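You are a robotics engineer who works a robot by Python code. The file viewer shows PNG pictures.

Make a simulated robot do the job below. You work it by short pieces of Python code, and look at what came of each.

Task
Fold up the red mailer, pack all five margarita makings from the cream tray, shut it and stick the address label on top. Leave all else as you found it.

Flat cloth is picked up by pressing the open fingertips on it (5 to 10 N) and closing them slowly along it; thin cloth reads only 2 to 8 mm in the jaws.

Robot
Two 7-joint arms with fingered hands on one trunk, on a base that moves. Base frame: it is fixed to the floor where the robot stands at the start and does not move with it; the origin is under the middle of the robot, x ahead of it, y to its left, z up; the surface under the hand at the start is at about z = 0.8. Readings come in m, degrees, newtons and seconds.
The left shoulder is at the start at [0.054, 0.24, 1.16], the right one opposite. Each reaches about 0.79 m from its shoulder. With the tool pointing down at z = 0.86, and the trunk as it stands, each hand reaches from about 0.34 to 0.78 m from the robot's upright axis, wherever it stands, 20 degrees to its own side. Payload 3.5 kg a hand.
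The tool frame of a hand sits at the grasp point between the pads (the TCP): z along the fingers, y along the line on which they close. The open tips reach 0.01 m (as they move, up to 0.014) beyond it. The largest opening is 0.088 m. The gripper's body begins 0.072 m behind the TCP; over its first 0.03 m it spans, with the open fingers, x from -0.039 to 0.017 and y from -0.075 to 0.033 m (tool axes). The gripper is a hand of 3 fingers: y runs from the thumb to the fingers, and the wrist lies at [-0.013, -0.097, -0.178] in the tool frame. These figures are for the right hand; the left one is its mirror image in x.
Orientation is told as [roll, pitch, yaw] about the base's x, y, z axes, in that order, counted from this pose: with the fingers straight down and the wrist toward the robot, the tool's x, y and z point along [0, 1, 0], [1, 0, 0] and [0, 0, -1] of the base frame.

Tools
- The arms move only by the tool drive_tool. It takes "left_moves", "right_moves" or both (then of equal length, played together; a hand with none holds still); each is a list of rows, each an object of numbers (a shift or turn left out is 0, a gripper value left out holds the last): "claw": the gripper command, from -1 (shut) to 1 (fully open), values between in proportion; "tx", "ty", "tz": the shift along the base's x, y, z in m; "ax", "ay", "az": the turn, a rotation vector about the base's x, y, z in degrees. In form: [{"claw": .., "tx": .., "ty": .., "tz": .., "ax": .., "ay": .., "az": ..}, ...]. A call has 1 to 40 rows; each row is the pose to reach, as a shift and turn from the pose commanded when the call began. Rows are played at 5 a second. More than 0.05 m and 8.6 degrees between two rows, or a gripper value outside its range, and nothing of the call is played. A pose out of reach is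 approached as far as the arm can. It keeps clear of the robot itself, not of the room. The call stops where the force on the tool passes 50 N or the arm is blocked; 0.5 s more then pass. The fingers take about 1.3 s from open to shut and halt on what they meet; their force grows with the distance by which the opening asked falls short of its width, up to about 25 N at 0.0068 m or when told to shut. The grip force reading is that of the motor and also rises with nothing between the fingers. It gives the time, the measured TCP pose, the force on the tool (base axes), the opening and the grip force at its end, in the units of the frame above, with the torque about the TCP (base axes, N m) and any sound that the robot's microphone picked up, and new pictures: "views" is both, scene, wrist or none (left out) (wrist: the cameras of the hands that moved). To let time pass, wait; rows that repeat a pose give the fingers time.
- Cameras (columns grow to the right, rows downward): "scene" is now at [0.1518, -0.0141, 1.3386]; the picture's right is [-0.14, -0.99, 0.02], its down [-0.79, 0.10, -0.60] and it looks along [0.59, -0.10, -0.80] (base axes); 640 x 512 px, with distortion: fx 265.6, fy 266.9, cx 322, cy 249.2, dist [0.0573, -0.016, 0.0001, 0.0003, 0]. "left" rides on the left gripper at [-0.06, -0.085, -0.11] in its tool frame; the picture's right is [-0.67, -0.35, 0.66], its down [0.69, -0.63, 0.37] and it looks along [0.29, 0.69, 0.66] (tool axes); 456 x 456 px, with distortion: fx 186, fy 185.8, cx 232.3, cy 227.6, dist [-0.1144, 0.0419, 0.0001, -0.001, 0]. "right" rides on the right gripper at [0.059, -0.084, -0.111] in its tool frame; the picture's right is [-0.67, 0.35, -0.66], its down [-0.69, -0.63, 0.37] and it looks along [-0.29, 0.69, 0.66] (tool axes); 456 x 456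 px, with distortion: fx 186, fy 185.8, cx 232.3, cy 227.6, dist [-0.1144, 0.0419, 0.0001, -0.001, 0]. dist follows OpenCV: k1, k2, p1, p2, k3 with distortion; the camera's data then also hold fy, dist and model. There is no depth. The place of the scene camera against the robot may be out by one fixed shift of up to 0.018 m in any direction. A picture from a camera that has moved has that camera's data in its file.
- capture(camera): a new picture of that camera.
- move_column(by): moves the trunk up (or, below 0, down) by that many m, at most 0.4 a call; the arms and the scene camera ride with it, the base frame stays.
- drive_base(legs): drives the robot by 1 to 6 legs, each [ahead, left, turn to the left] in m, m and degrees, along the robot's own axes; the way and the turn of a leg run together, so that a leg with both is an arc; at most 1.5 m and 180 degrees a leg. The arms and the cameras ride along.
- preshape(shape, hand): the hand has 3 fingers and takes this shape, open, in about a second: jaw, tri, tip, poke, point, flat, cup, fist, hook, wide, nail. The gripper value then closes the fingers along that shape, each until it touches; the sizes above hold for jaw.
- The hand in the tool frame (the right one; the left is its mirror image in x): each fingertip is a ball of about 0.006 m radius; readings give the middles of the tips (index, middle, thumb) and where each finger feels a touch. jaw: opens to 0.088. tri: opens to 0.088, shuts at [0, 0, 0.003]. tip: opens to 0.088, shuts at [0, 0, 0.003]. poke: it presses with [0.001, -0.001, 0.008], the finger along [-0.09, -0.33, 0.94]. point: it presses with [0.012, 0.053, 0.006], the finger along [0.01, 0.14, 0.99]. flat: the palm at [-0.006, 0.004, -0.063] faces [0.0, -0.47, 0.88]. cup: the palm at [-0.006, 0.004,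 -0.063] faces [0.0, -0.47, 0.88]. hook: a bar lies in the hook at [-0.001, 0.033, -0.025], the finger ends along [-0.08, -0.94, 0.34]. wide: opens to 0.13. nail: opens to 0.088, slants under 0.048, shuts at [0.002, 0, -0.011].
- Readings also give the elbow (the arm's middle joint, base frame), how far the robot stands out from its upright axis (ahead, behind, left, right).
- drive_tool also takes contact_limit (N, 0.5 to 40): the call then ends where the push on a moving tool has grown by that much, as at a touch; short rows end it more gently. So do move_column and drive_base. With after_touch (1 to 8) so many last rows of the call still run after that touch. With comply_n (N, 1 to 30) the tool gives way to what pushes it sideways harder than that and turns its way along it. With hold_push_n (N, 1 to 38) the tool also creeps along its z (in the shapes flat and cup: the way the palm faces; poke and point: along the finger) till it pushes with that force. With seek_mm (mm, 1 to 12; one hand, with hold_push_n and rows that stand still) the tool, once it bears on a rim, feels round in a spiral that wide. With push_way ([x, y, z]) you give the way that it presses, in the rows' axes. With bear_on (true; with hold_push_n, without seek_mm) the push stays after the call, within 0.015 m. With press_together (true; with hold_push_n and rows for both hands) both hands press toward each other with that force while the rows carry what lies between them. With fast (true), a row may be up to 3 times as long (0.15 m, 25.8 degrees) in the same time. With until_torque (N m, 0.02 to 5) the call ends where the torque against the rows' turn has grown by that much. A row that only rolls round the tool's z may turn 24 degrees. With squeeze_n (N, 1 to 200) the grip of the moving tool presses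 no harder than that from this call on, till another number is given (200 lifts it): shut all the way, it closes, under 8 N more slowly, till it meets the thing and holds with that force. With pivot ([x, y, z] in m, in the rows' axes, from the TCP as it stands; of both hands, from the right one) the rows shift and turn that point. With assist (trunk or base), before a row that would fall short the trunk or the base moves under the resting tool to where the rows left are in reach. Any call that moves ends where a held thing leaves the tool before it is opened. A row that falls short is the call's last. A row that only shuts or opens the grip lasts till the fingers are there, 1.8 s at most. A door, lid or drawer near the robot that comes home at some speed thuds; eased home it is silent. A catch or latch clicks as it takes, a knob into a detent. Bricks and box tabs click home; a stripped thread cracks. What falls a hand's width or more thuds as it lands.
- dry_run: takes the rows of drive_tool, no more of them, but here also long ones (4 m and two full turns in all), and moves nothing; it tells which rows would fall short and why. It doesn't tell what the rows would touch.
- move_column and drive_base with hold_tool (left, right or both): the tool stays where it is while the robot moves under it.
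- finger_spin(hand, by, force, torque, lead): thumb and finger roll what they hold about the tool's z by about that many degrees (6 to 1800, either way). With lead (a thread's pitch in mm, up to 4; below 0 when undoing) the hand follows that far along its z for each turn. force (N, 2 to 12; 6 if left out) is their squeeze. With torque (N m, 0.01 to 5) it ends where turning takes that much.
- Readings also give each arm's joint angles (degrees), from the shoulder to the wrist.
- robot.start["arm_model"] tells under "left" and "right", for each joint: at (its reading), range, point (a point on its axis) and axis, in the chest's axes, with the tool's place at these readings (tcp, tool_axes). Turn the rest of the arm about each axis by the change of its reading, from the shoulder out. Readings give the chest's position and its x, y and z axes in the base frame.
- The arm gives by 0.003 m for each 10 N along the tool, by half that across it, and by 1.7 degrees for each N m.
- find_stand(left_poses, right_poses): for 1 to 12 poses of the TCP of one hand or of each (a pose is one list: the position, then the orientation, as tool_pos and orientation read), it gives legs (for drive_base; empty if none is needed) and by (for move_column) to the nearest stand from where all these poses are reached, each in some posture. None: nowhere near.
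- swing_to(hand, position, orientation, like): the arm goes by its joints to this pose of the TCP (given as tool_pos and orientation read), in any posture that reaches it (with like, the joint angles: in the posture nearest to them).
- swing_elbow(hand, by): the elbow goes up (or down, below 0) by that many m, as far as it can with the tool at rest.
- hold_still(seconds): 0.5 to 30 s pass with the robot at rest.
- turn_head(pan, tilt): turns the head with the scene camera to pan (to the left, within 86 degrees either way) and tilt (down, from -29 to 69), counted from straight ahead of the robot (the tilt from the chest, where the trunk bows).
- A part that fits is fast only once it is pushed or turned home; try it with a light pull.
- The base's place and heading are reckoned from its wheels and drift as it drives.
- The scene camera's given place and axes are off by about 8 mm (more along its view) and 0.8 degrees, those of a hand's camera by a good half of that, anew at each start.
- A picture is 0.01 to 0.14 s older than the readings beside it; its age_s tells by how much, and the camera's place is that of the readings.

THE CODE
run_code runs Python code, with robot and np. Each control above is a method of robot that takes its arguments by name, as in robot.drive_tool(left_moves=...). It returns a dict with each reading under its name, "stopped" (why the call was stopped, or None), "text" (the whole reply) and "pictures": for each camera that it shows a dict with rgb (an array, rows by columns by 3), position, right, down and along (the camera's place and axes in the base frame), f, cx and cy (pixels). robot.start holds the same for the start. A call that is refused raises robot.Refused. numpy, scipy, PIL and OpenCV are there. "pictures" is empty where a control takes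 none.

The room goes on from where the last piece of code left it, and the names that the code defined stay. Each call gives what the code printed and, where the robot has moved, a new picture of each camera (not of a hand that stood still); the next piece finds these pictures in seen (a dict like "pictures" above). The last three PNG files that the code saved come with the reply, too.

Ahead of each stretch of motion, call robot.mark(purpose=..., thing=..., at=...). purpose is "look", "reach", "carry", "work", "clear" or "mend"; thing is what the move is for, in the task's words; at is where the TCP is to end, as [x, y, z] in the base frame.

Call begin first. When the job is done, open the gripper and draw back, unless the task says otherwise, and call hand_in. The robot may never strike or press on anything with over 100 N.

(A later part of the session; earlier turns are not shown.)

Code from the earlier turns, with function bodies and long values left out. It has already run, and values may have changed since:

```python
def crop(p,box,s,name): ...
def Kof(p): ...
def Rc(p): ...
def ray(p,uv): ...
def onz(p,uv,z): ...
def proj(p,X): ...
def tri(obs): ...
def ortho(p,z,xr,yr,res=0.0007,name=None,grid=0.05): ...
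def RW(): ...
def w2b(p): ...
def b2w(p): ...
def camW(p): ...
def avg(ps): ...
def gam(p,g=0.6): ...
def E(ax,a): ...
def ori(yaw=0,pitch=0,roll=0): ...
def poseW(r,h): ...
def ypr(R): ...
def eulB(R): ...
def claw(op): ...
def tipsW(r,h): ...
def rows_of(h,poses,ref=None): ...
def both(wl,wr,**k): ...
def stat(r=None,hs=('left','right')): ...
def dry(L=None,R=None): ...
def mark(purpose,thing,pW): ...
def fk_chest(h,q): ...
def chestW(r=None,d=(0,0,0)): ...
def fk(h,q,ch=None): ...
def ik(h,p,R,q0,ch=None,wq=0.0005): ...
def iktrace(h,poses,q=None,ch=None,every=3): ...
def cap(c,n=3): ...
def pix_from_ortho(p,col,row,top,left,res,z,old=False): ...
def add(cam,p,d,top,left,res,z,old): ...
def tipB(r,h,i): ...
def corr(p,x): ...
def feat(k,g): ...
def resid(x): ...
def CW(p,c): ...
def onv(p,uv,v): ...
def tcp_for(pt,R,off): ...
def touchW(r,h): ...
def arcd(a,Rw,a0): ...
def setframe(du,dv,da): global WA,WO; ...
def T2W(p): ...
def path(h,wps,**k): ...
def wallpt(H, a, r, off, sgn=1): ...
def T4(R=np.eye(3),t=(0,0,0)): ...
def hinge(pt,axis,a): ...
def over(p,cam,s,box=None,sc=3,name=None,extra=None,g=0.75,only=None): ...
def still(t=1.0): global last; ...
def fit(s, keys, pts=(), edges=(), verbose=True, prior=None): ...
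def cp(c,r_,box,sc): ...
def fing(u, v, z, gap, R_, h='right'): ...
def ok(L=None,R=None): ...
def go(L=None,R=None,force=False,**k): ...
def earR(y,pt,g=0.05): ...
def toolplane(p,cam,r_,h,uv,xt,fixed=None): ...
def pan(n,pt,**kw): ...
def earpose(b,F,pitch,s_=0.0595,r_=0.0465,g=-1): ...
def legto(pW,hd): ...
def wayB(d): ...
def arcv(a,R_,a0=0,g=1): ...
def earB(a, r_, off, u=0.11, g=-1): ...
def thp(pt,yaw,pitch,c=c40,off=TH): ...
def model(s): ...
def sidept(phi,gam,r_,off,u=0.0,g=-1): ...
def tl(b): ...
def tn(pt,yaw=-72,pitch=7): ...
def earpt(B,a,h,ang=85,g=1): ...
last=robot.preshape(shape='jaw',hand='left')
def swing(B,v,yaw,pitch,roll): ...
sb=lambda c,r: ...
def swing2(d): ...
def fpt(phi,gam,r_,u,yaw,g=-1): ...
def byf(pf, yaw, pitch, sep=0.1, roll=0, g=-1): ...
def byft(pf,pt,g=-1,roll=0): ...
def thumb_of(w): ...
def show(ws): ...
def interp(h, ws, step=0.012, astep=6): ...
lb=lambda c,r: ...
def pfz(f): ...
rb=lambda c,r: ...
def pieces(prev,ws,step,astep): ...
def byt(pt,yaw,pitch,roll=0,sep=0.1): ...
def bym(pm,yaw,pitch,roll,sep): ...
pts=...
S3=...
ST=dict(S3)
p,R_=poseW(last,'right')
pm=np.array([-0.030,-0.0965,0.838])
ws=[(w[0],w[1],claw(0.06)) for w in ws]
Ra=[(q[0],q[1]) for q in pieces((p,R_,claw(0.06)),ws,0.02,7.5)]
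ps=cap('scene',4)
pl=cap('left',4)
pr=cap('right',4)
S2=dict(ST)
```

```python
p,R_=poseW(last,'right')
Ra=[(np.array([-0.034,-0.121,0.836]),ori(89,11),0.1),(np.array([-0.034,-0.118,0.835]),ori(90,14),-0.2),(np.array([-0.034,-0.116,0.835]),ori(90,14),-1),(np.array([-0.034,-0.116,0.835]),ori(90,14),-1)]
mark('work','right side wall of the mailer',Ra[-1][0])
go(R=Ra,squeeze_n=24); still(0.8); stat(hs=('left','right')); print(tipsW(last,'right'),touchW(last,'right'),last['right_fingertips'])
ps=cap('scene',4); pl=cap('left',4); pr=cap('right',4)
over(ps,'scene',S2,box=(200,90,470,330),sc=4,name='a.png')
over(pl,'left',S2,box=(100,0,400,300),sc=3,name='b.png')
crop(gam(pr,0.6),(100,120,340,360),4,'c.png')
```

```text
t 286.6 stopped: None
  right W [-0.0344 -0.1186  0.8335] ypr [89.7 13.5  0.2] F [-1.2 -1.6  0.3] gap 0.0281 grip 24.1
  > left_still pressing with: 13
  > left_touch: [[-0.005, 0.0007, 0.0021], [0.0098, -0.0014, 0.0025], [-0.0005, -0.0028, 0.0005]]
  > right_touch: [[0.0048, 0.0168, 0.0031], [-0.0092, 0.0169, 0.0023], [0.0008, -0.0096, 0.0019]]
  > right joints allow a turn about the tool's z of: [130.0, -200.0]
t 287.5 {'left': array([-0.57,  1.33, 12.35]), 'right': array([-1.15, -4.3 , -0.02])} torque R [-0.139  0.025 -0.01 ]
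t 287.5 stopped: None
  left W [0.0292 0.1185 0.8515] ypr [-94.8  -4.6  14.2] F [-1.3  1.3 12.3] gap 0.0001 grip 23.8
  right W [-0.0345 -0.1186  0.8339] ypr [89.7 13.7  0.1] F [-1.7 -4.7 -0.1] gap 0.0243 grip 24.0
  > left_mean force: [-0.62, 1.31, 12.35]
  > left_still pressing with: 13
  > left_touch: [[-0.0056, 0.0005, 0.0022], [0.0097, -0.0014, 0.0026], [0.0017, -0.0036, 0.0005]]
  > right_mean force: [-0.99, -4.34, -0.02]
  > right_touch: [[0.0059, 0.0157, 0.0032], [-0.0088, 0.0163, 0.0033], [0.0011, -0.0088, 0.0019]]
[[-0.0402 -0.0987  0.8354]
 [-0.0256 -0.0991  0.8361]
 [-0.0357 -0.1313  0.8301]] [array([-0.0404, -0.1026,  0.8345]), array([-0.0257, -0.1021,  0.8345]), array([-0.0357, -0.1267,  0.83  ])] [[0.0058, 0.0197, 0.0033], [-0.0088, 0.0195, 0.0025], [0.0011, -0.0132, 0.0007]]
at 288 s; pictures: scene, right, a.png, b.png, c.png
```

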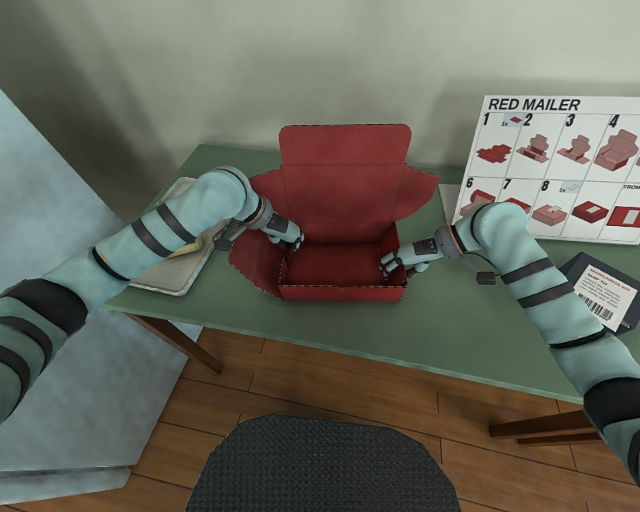

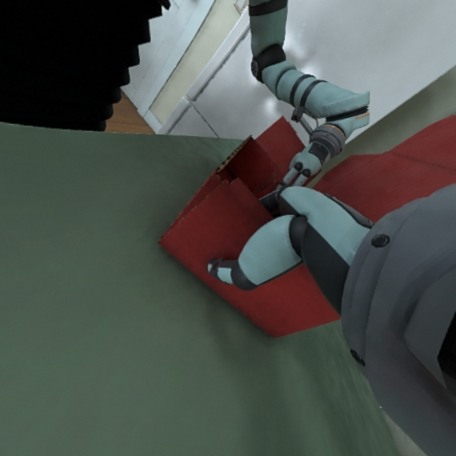

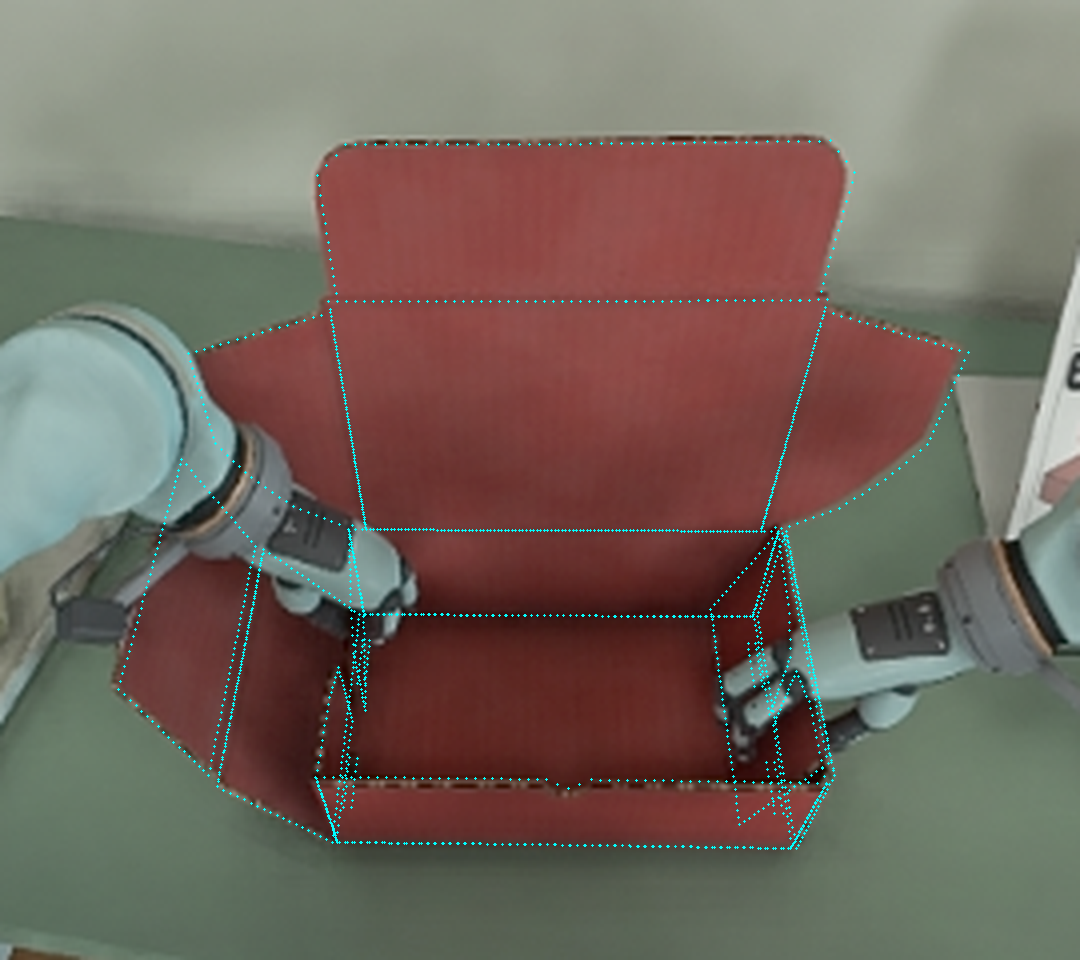

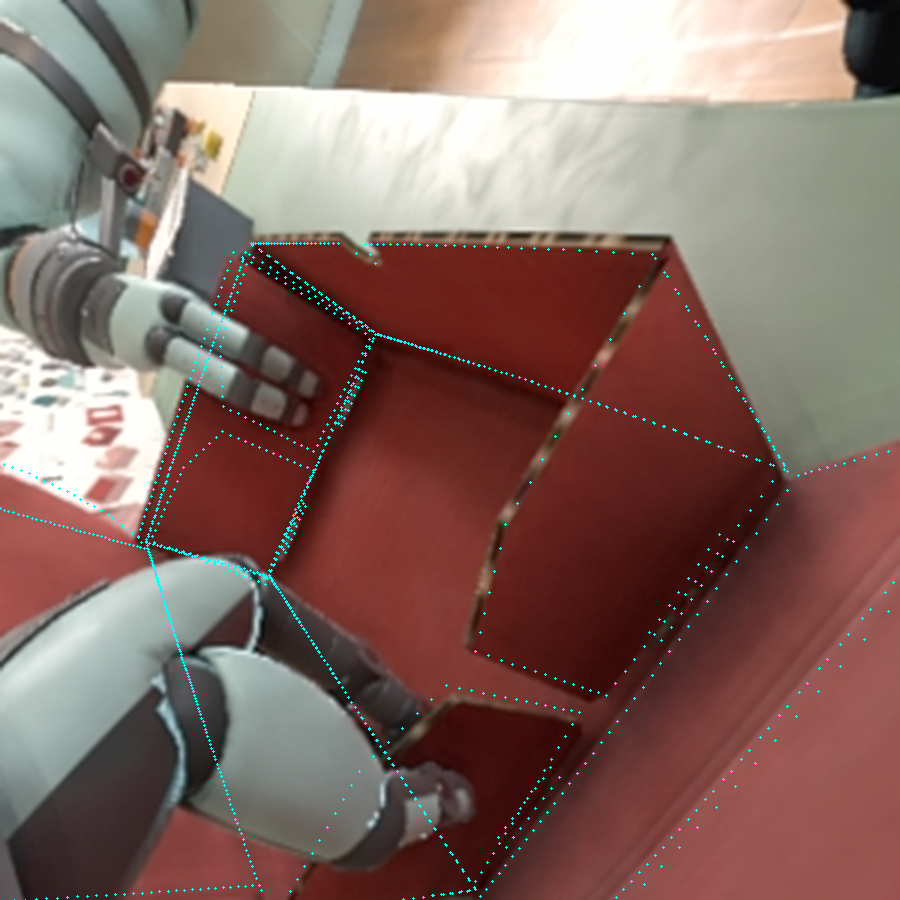

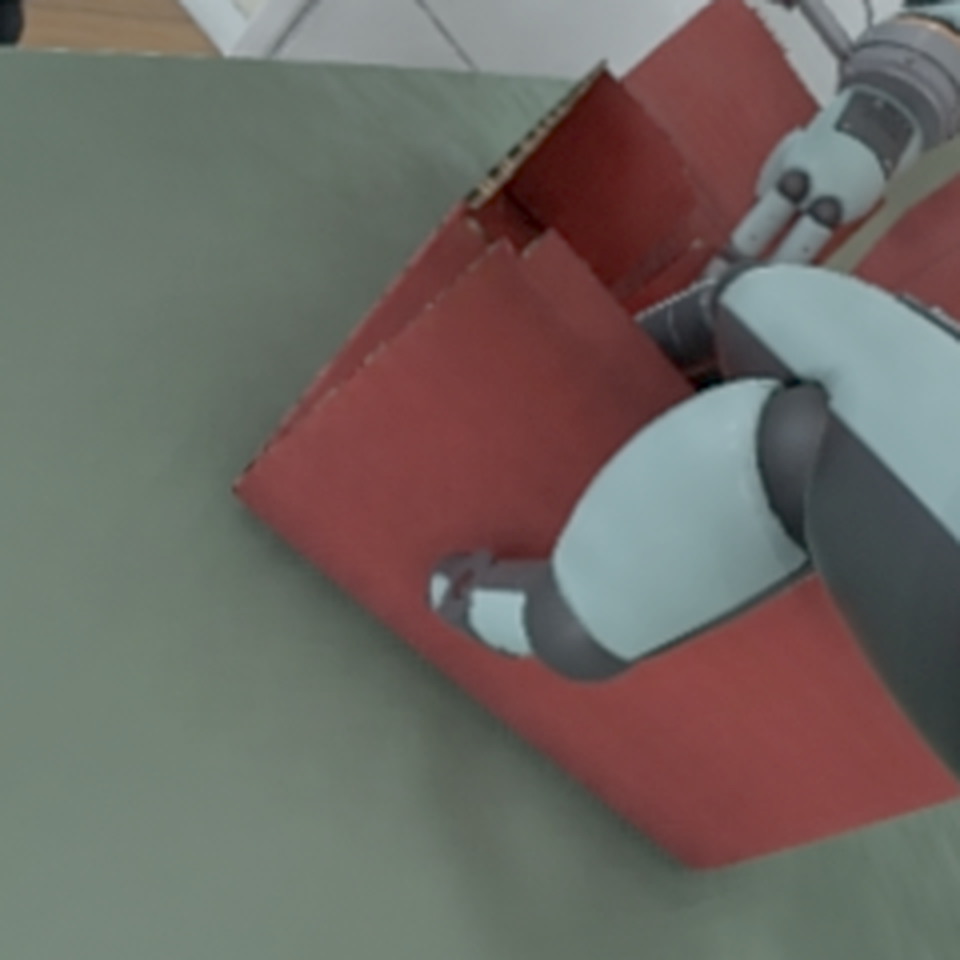

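```python
p,R_=poseW(last,'right')
Ra=[(p+np.array([0,-0.003,0]),R_)]+[(p+np.array([0,-0.003-0.001*f,-0.021*f]),ori(89.7,13.7-4*max(0,f-0.3)/0.7)) for f in (0.15,0.3,0.45,0.6,0.75,0.9,1)]
mark('work','right side wall of the mailer',Ra[-1][0])
go(R=Ra,squeeze_n=10,contact_limit=30); still(0.5); stat(hs=('left','right')); print(tipsW(last,'right'),touchW(last,'right'),last['right_fingertips'])
ps=cap('scene',4); pl=cap('left',4); pr=cap('right',4)
over(ps,'scene',S2,box=(200,90,470,330),sc=4,name='a.png')
over(pl,'left',S2,box=(100,0,400,300),sc=3,name='b.png')
crop(gam(pr,0.6),(100,120,340,360),4,'c.png')
```

```text
t 289.6 stopped: None
  right W [-0.0328 -0.1199  0.8203] ypr [89.9 10.2 -0.4] F [-1.   0.3 16.3] gap 0.0252 grip 10.7
  > left_still pressing with: 13
  > left_touch: [[-0.0048, -0.0002, 0.002], [0.0054, -0.0011, 0.0032], [0.0015, -0.0046, 0.0017]]
  > right_touch: [[0.0051, 0.0146, 0.003], [-0.0087, 0.0147, 0.0017], [0.001, -0.0081, 0.0022]]
  > right joints allow a turn about the tool's z of: [130.0, -200.0]
t 290.1 {'left': array([ 0.18,  0.38, 11.52]), 'right': array([-1.17, -0.07, 16.44])} torque R [-0.13  -0.005  0.01 ]
t 290.1 stopped: None
  left W [0.0281 0.1196 0.8516] ypr [-94.9  -4.6  14.2] F [ 0.3  1.5 10.9] gap 0.0001 grip 24.4
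  right W [-0.0328 -0.1199  0.8202] ypr [89.9 10.1 -0.4] F [-1.3  0.2 16.9] gap 0.0247 grip 10.4
  > left_mean force: [0.17, 0.39, 11.52]
  > left_still pressing with: 13
  > left_touch: [[-0.0048, -0.0005, 0.0024], [0.0105, -0.0007, 0.0025], [0.001, -0.0028, 0.0014]]
  > right_mean force: [-1.17, -0.11, 16.44]
  > right_touch: [[0.0054, 0.0144, 0.0029], [-0.0085, 0.0144, 0.0024], [0.0009, -0.0079, 0.0015]]
[[-0.0381 -0.1012  0.8215]
 [-0.0239 -0.1003  0.8212]
 [-0.0336 -0.132   0.8178]] [array([-0.0381, -0.1052,  0.8198]), array([-0.0242, -0.1053,  0.8204]), array([-0.0337, -0.1274,  0.8173])] [[0.0054, 0.0186, 0.002], [-0.0088, 0.0195, 0.0025], [0.0008, -0.0123, 0.0002]]
at 290 s; pictures: scene, right, a.png, b.png, c.png
```

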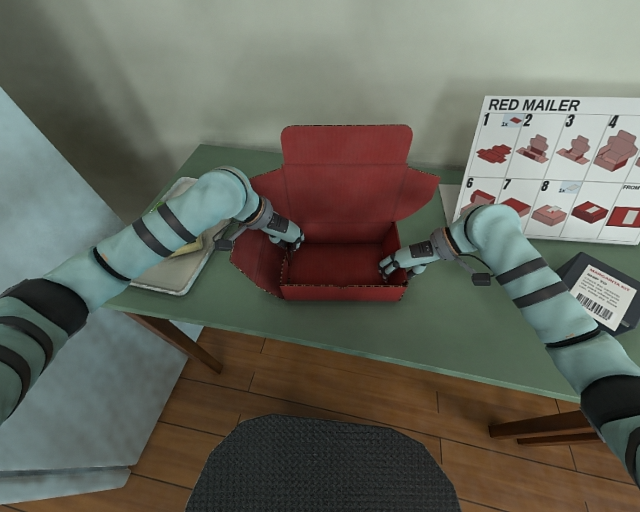

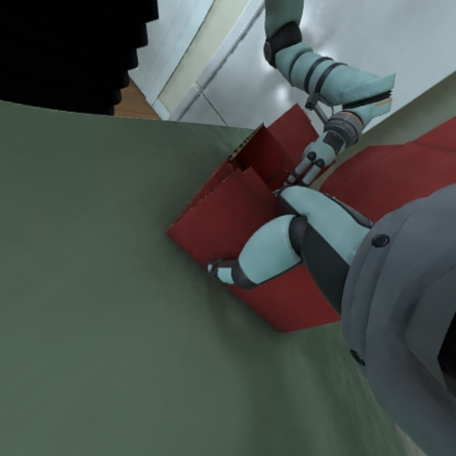

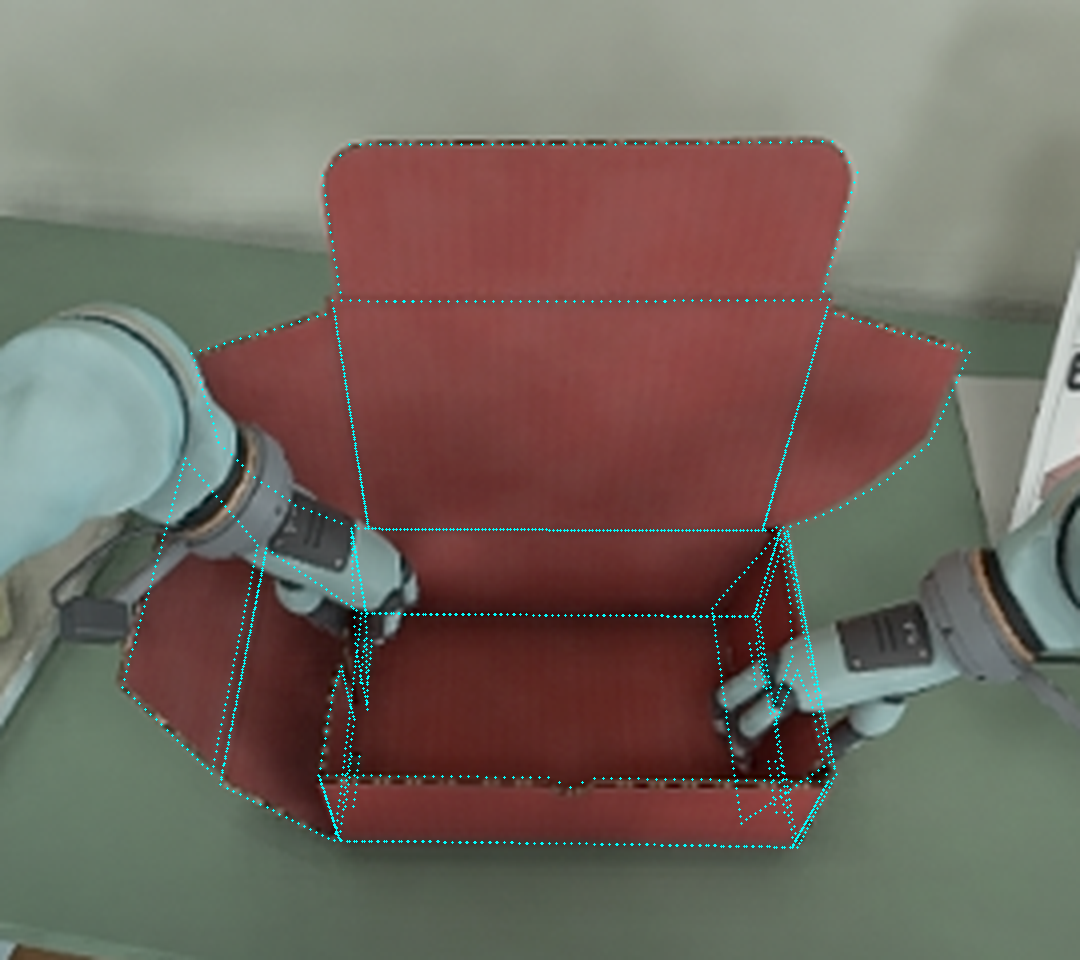

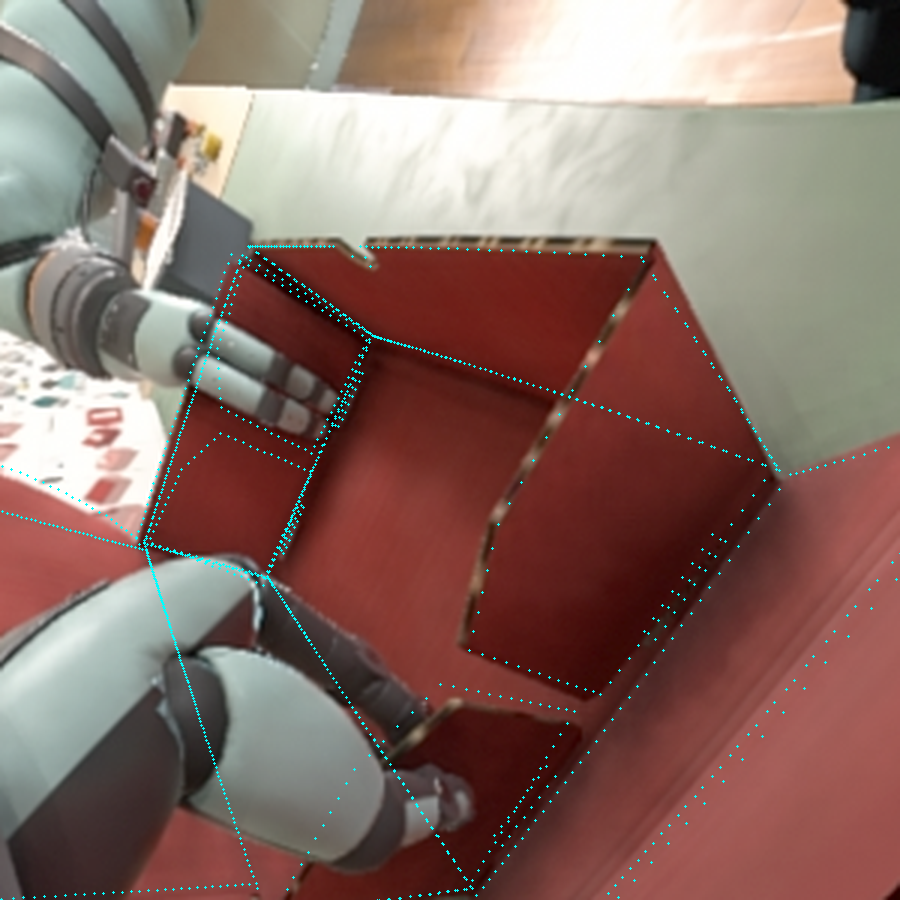

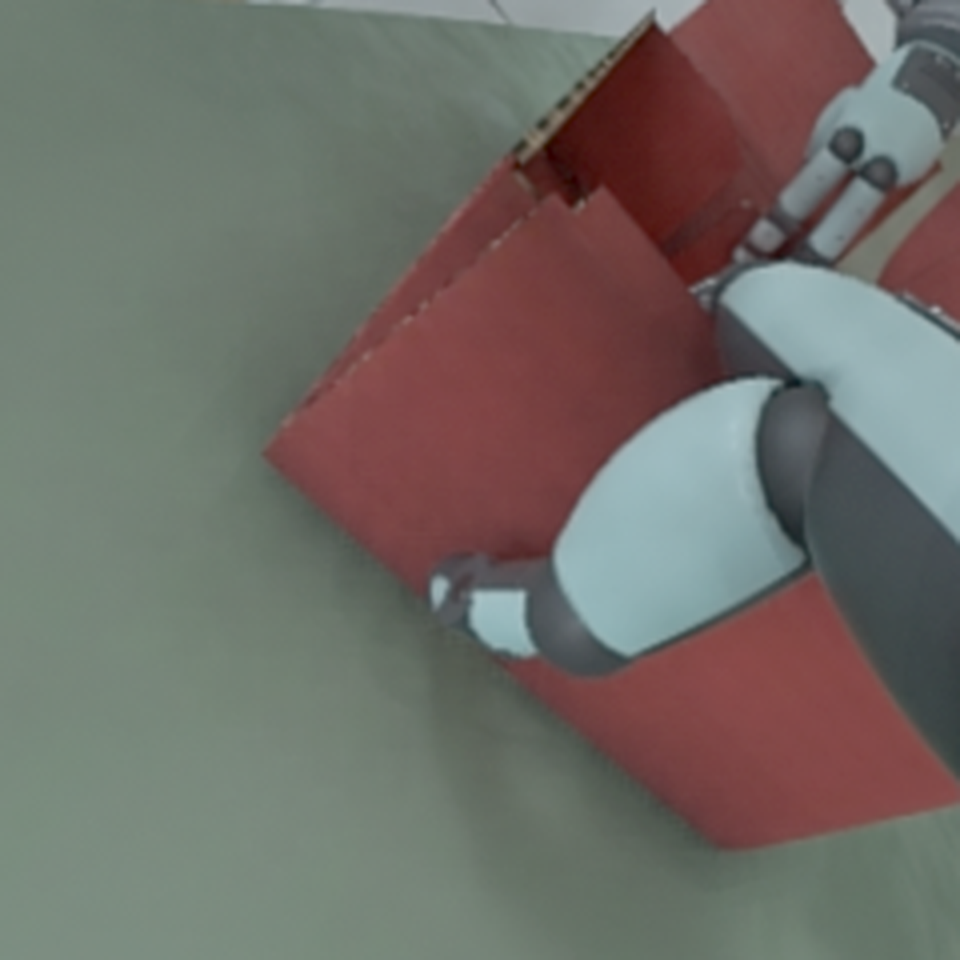

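```python
p,R_=poseW(last,'right')
Ra=[(p+np.array([0,-0.0005*f,-0.012*f]),ori(89.9,10.1-2.5*f,-0.4)) for f in (0.25,0.5,0.75,1)]
mark('work','right side wall of the mailer',Ra[-1][0])
go(R=Ra,contact_limit=22); still(0.5); stat(hs=('left','right')); print(tipsW(last,'right'),touchW(last,'right'),last['right_fingertips'])
ps=cap('scene',4); pl=cap('left',4); pr=cap('right',4)
over(ps,'scene',S2,box=(200,90,470,330),sc=4,name='a.png')
crop(gam(pl,0.6),(130,60,260,220),6,'b.png')
crop(gam(pr,0.6),(100,120,340,360),4,'c.png')
```

```text
t 291.3 stopped: None
  right W [-0.0336 -0.1196  0.8149] ypr [89.8  6.8 -0.5] F [-0.4  0.7 31.3] gap 0.0221 grip 10.3
  > left_still pressing with: 13
  > left_touch: [[-0.0049, 0.0009, 0.0016], [0.0099, -0.0011, 0.003], [0.0013, -0.0032, 0.0015]]
  > right_touch: [[0.0037, 0.0088, 0.0017], -, [0.0004, -0.0081, 0.0018]]
  > right joints allow a turn about the tool's z of: [120.0, -200.0]
t 291.9 {'left': array([ 1.87,  0.88, 12.14]), 'right': array([-0.3 ,  1.26, 32.52])} torque R [-0.689  0.045 -0.03 ]
t 291.9 stopped: None
  left W [0.0282 0.1197 0.8505] ypr [-94.9  -4.5  14.3] F [ 1.3  0.9 12.5] gap 0.001 grip 23.7
  right W [-0.0336 -0.1199  0.8148] ypr [89.9  6.7 -0.4] F [-0.1  1.9 33. ] gap 0.0184 grip 10.3
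  > left_mean force: [1.84, 0.95, 12.14]
  > left_still pressing with: 13
  > left_touch: [[-0.0054, 0.0, 0.002], [0.0085, -0.0005, 0.0033], [0.0011, -0.0029, 0.0012]]
  > right_mean force: [-0.35, 1.25, 32.52]
  > right_touch: [[0.0043, 0.007, 0.0019], -, [-0.0005, -0.0077, 0.0014]]
[[-0.0367 -0.1079  0.8143]
 [-0.0247 -0.1056  0.8145]
 [-0.0332 -0.1315  0.8116]] [array([-0.0378, -0.1127,  0.8137]), None, array([-0.0331, -0.1274,  0.8125])] [[0.0032, 0.0118, 0.0019], [-0.0088, 0.0142, 0.002], [-0.0004, -0.0119, 0.0018]]
at 292 s; pictures: scene, right, a.png, b.png, c.png
```

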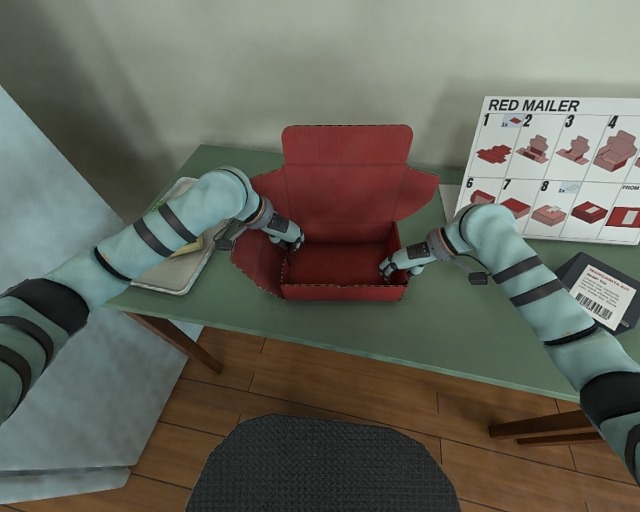

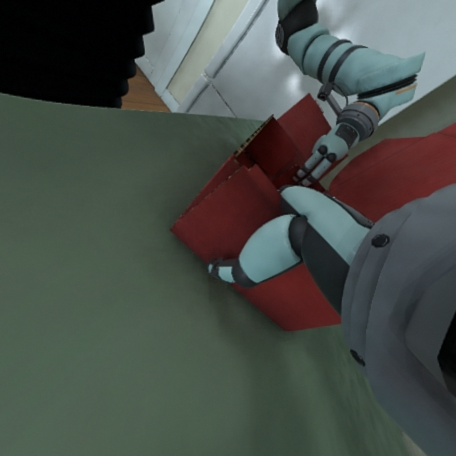

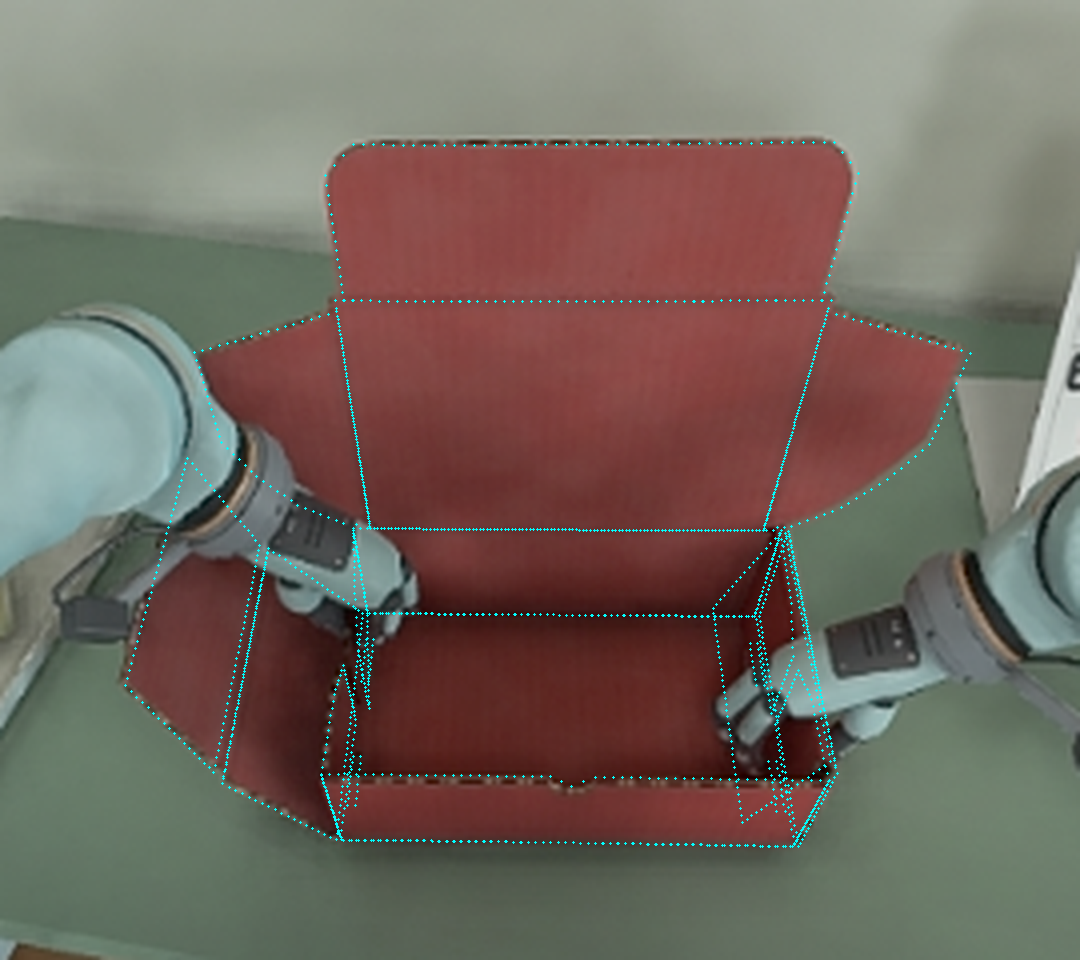

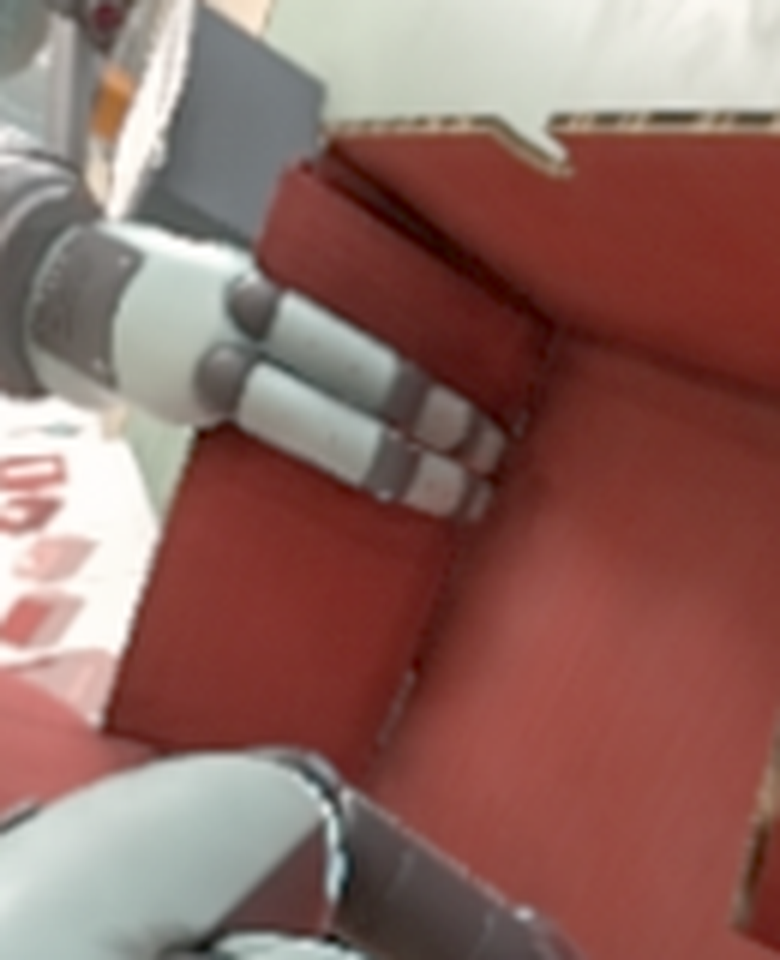

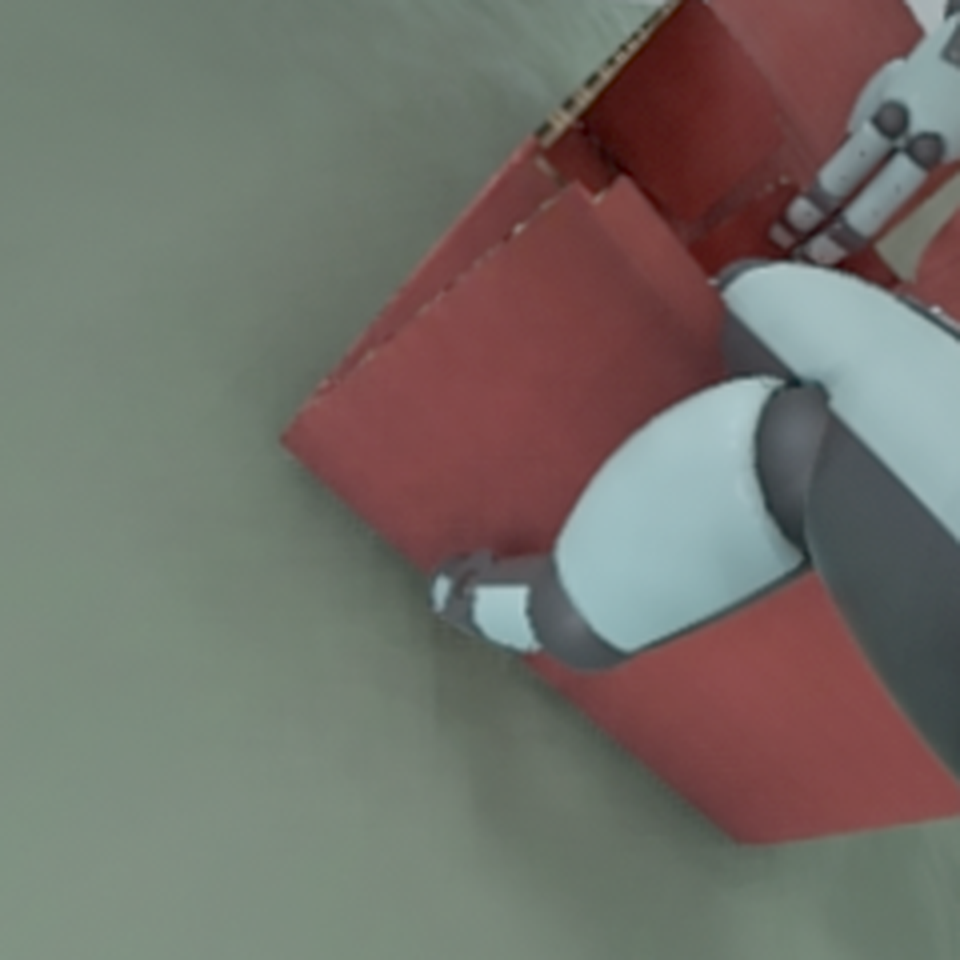

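```python
p,R_=poseW(last,'right')
Ra=[(p+np.array([0,-0.001*f,0]),ori(89.9,6.7-3*f,-0.4),-1) for f in (0.3,0.6,1,1,1)]
mark('work','right side wall of the mailer',Ra[-1][0])
go(R=Ra,squeeze_n=24,hold_push_n=35,push_way=[0,0,-1]); still(0.5); stat(hs=('left','right')); print(tipsW(last,'right'),touchW(last,'right'),last['right_fingertips'])
ps=cap('scene',4); pl=cap('left',4); pr=cap('right',4)
over(ps,'scene',S2,box=(200,90,470,330),sc=4,name='a.png')
crop(gam(pl,0.6),(130,60,260,220),6,'b.png')
crop(gam(pr,0.6),(100,120,340,360),4,'c.png')
```

```text
t 293.1 stopped: None
  right W [-0.0321 -0.1229  0.8143] ypr [89.6  4.2 -0.6] F [ 0.4 -2.6 35.4] gap 0.0135 grip 24.2
  > left_mean force: [2.31, 1.56, 13.38]
  > left_still pressing with: 13
  > left_touch: [[-0.0057, 0.0017, 0.0017], [0.0105, -0.0003, 0.0027], [0.0011, -0.0026, 0.0011]]
  > right_mean force: [0.59, -2.58, 34.93]
  > right_touch: [[0.0062, 0.0037, -0.0007], [-0.0088, 0.0037, -0.0002], [0.001, -0.0059, 0.001]]
  > right joints allow a turn about the tool's z of: [130.0, -200.0]
t 293.6 {'left': array([ 2.1 ,  1.24, 13.23]), 'right': array([ 0.42, -2.63, 34.5 ])} torque R [-0.432 -0.044 -0.07 ]
t 293.6 stopped: None
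  left W [0.0282 0.1195 0.8504] ypr [-94.9  -4.7  14.3] F [ 1.6  1.2 13.5] gap 0.001 grip 24.3
  right W [-0.0321 -0.1229  0.8143] ypr [89.5  4.2 -0.7] F [ 0.4 -3.9 33.8] gap 0.0135 grip 24.2
  > left_mean force: [2.05, 1.32, 13.23]
  > left_still pressing with: 13
  > left_touch: [[-0.0051, 0.0009, 0.0015], [0.01, -0.0012, 0.0036], [0.0009, -0.0039, 0.0006]]
  > right_mean force: [0.51, -2.61, 34.5]
  > right_touch: [[0.0065, 0.0033, 0.0003], [-0.0087, 0.0041, 0.0003], [0.0007, -0.0059, 0.0009]]
[[-0.0383 -0.1157  0.8135]
 [-0.0222 -0.1147  0.815 ]
 [-0.0333 -0.1316  0.8129]] [array([-0.0385, -0.1196,  0.8142]), array([-0.0233, -0.1189,  0.8144]), array([-0.0328, -0.1287,  0.813 ])] [[0.0063, 0.0071, 0.0012], [-0.0098, 0.0083, 0.0], [0.0012, -0.0088, 0.0007]]
at 294 s; pictures: scene, right, a.png, b.png, c.png
```

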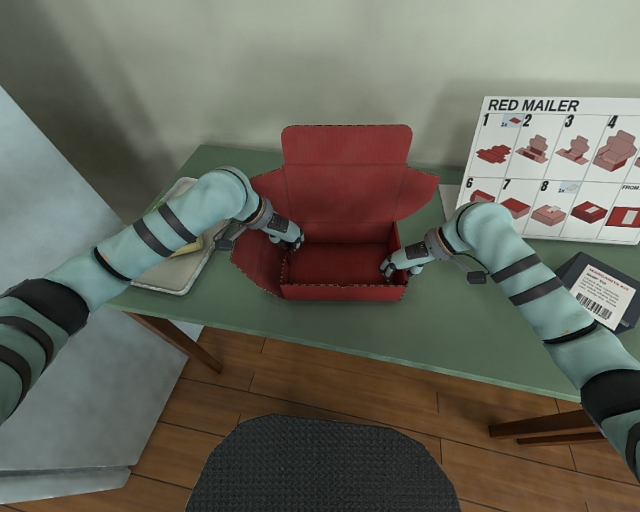

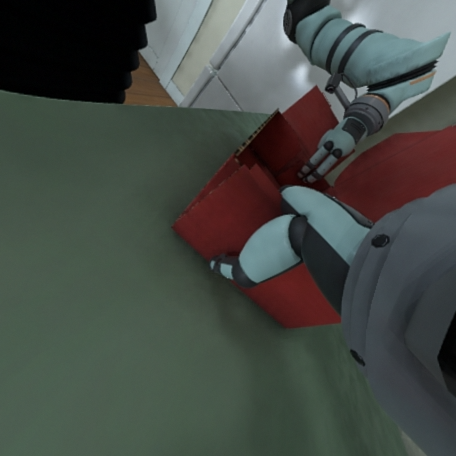

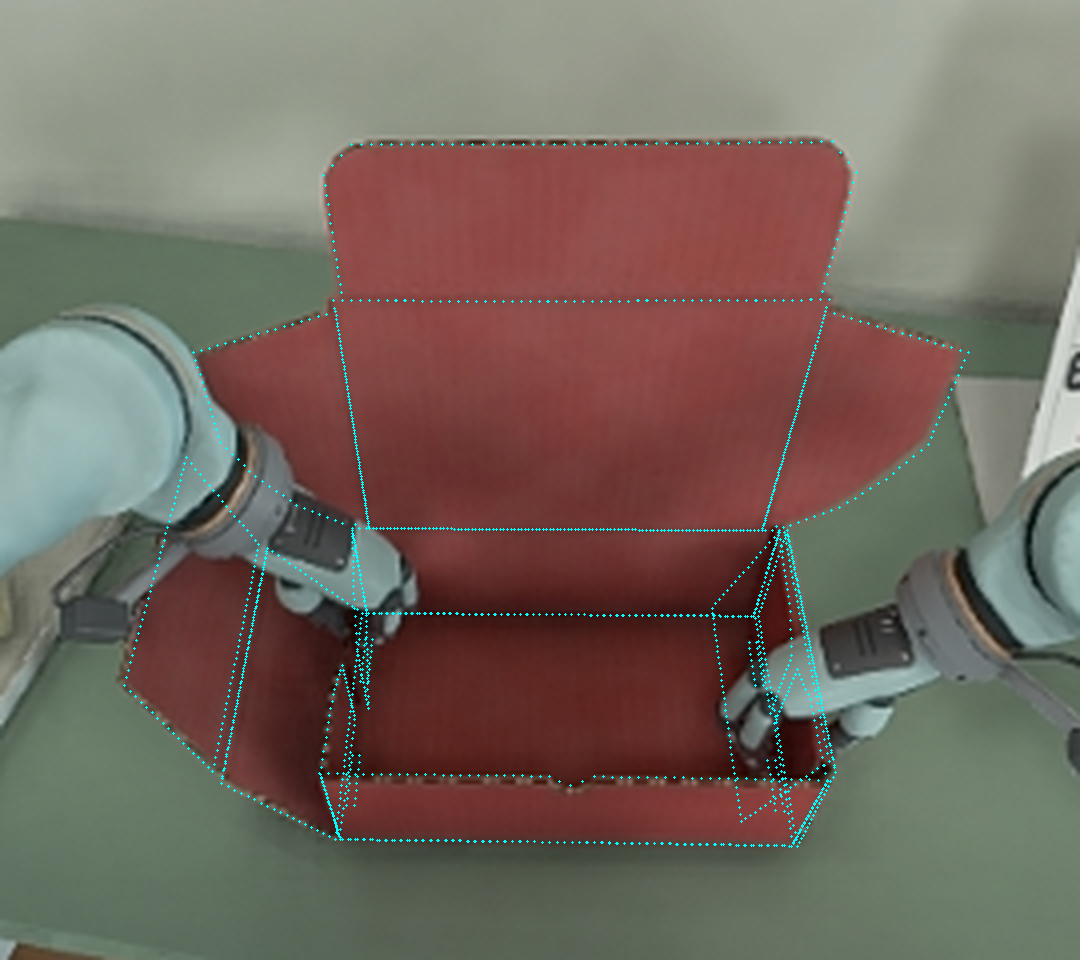

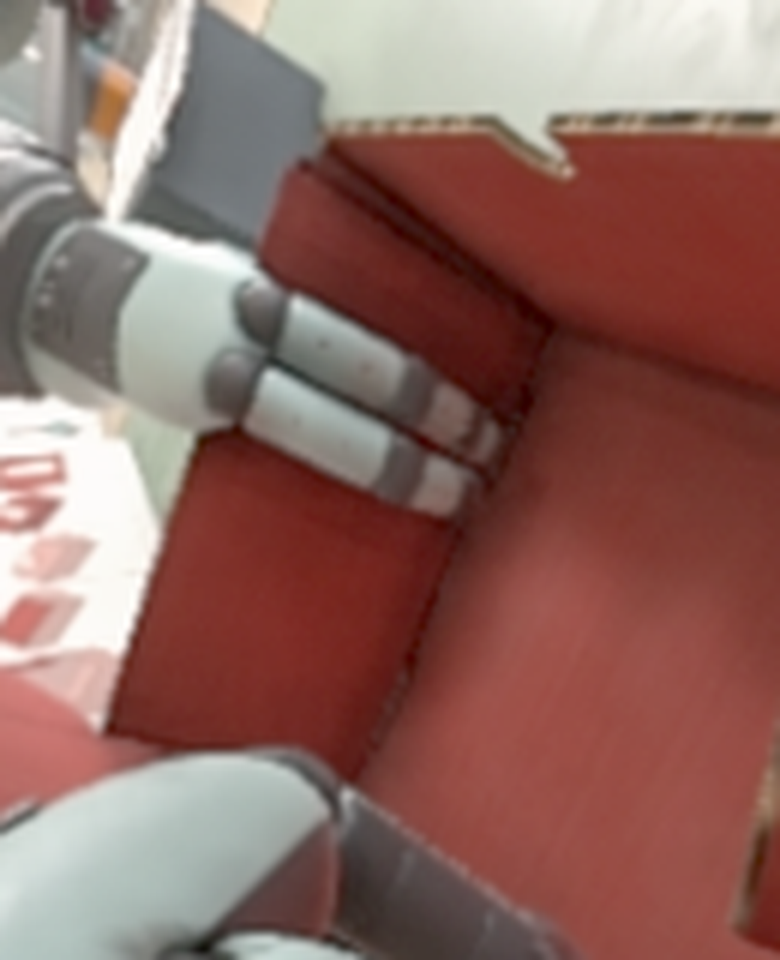

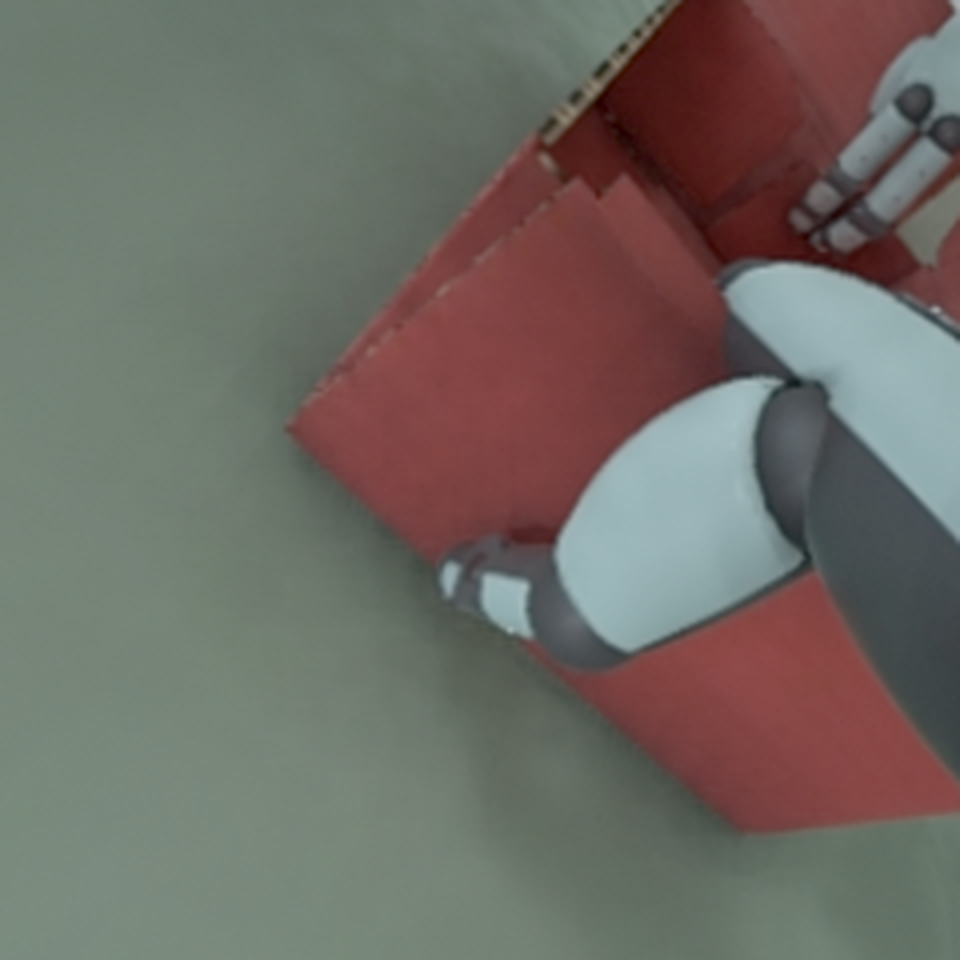

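```python
pr=cap('right',8); pl=cap('left',8)
bx=(225,145,285,205)
crop(gam(pr,0.6),bx,16,'c.png')
crop(gam(pl,0.5),(165,100,235,200),10,'b.png')
for T in (30,45,60,75,90):
    S3=dict(ST); S3.update(SR=89,TR=T,IR=180-T,F=85); M=model(S3)
    print(T,((proj(CW(pr,'right'),np.array([M['SR'][1],M['TR'][0],M['TR'][1],M['F'][1]]))-bx[:2]+0.5)*16).round(0).tolist())
```

```text
30 [[281.0, 302.0], [340.0, 372.0], [499.0, 228.0], [174.0, 106.0]]
45 [[281.0, 302.0], [340.0, 372.0], [483.0, 234.0], [174.0, 106.0]]
60 [[281.0, 302.0], [340.0, 372.0], [458.0, 248.0], [174.0, 106.0]]
75 [[281.0, 302.0], [340.0, 372.0], [426.0, 271.0], [174.0, 106.0]]
90 [[281.0, 302.0], [340.0, 372.0], [390.0, 299.0], [174.0, 106.0]]
at 294 s; pictures: c.png, b.png
```

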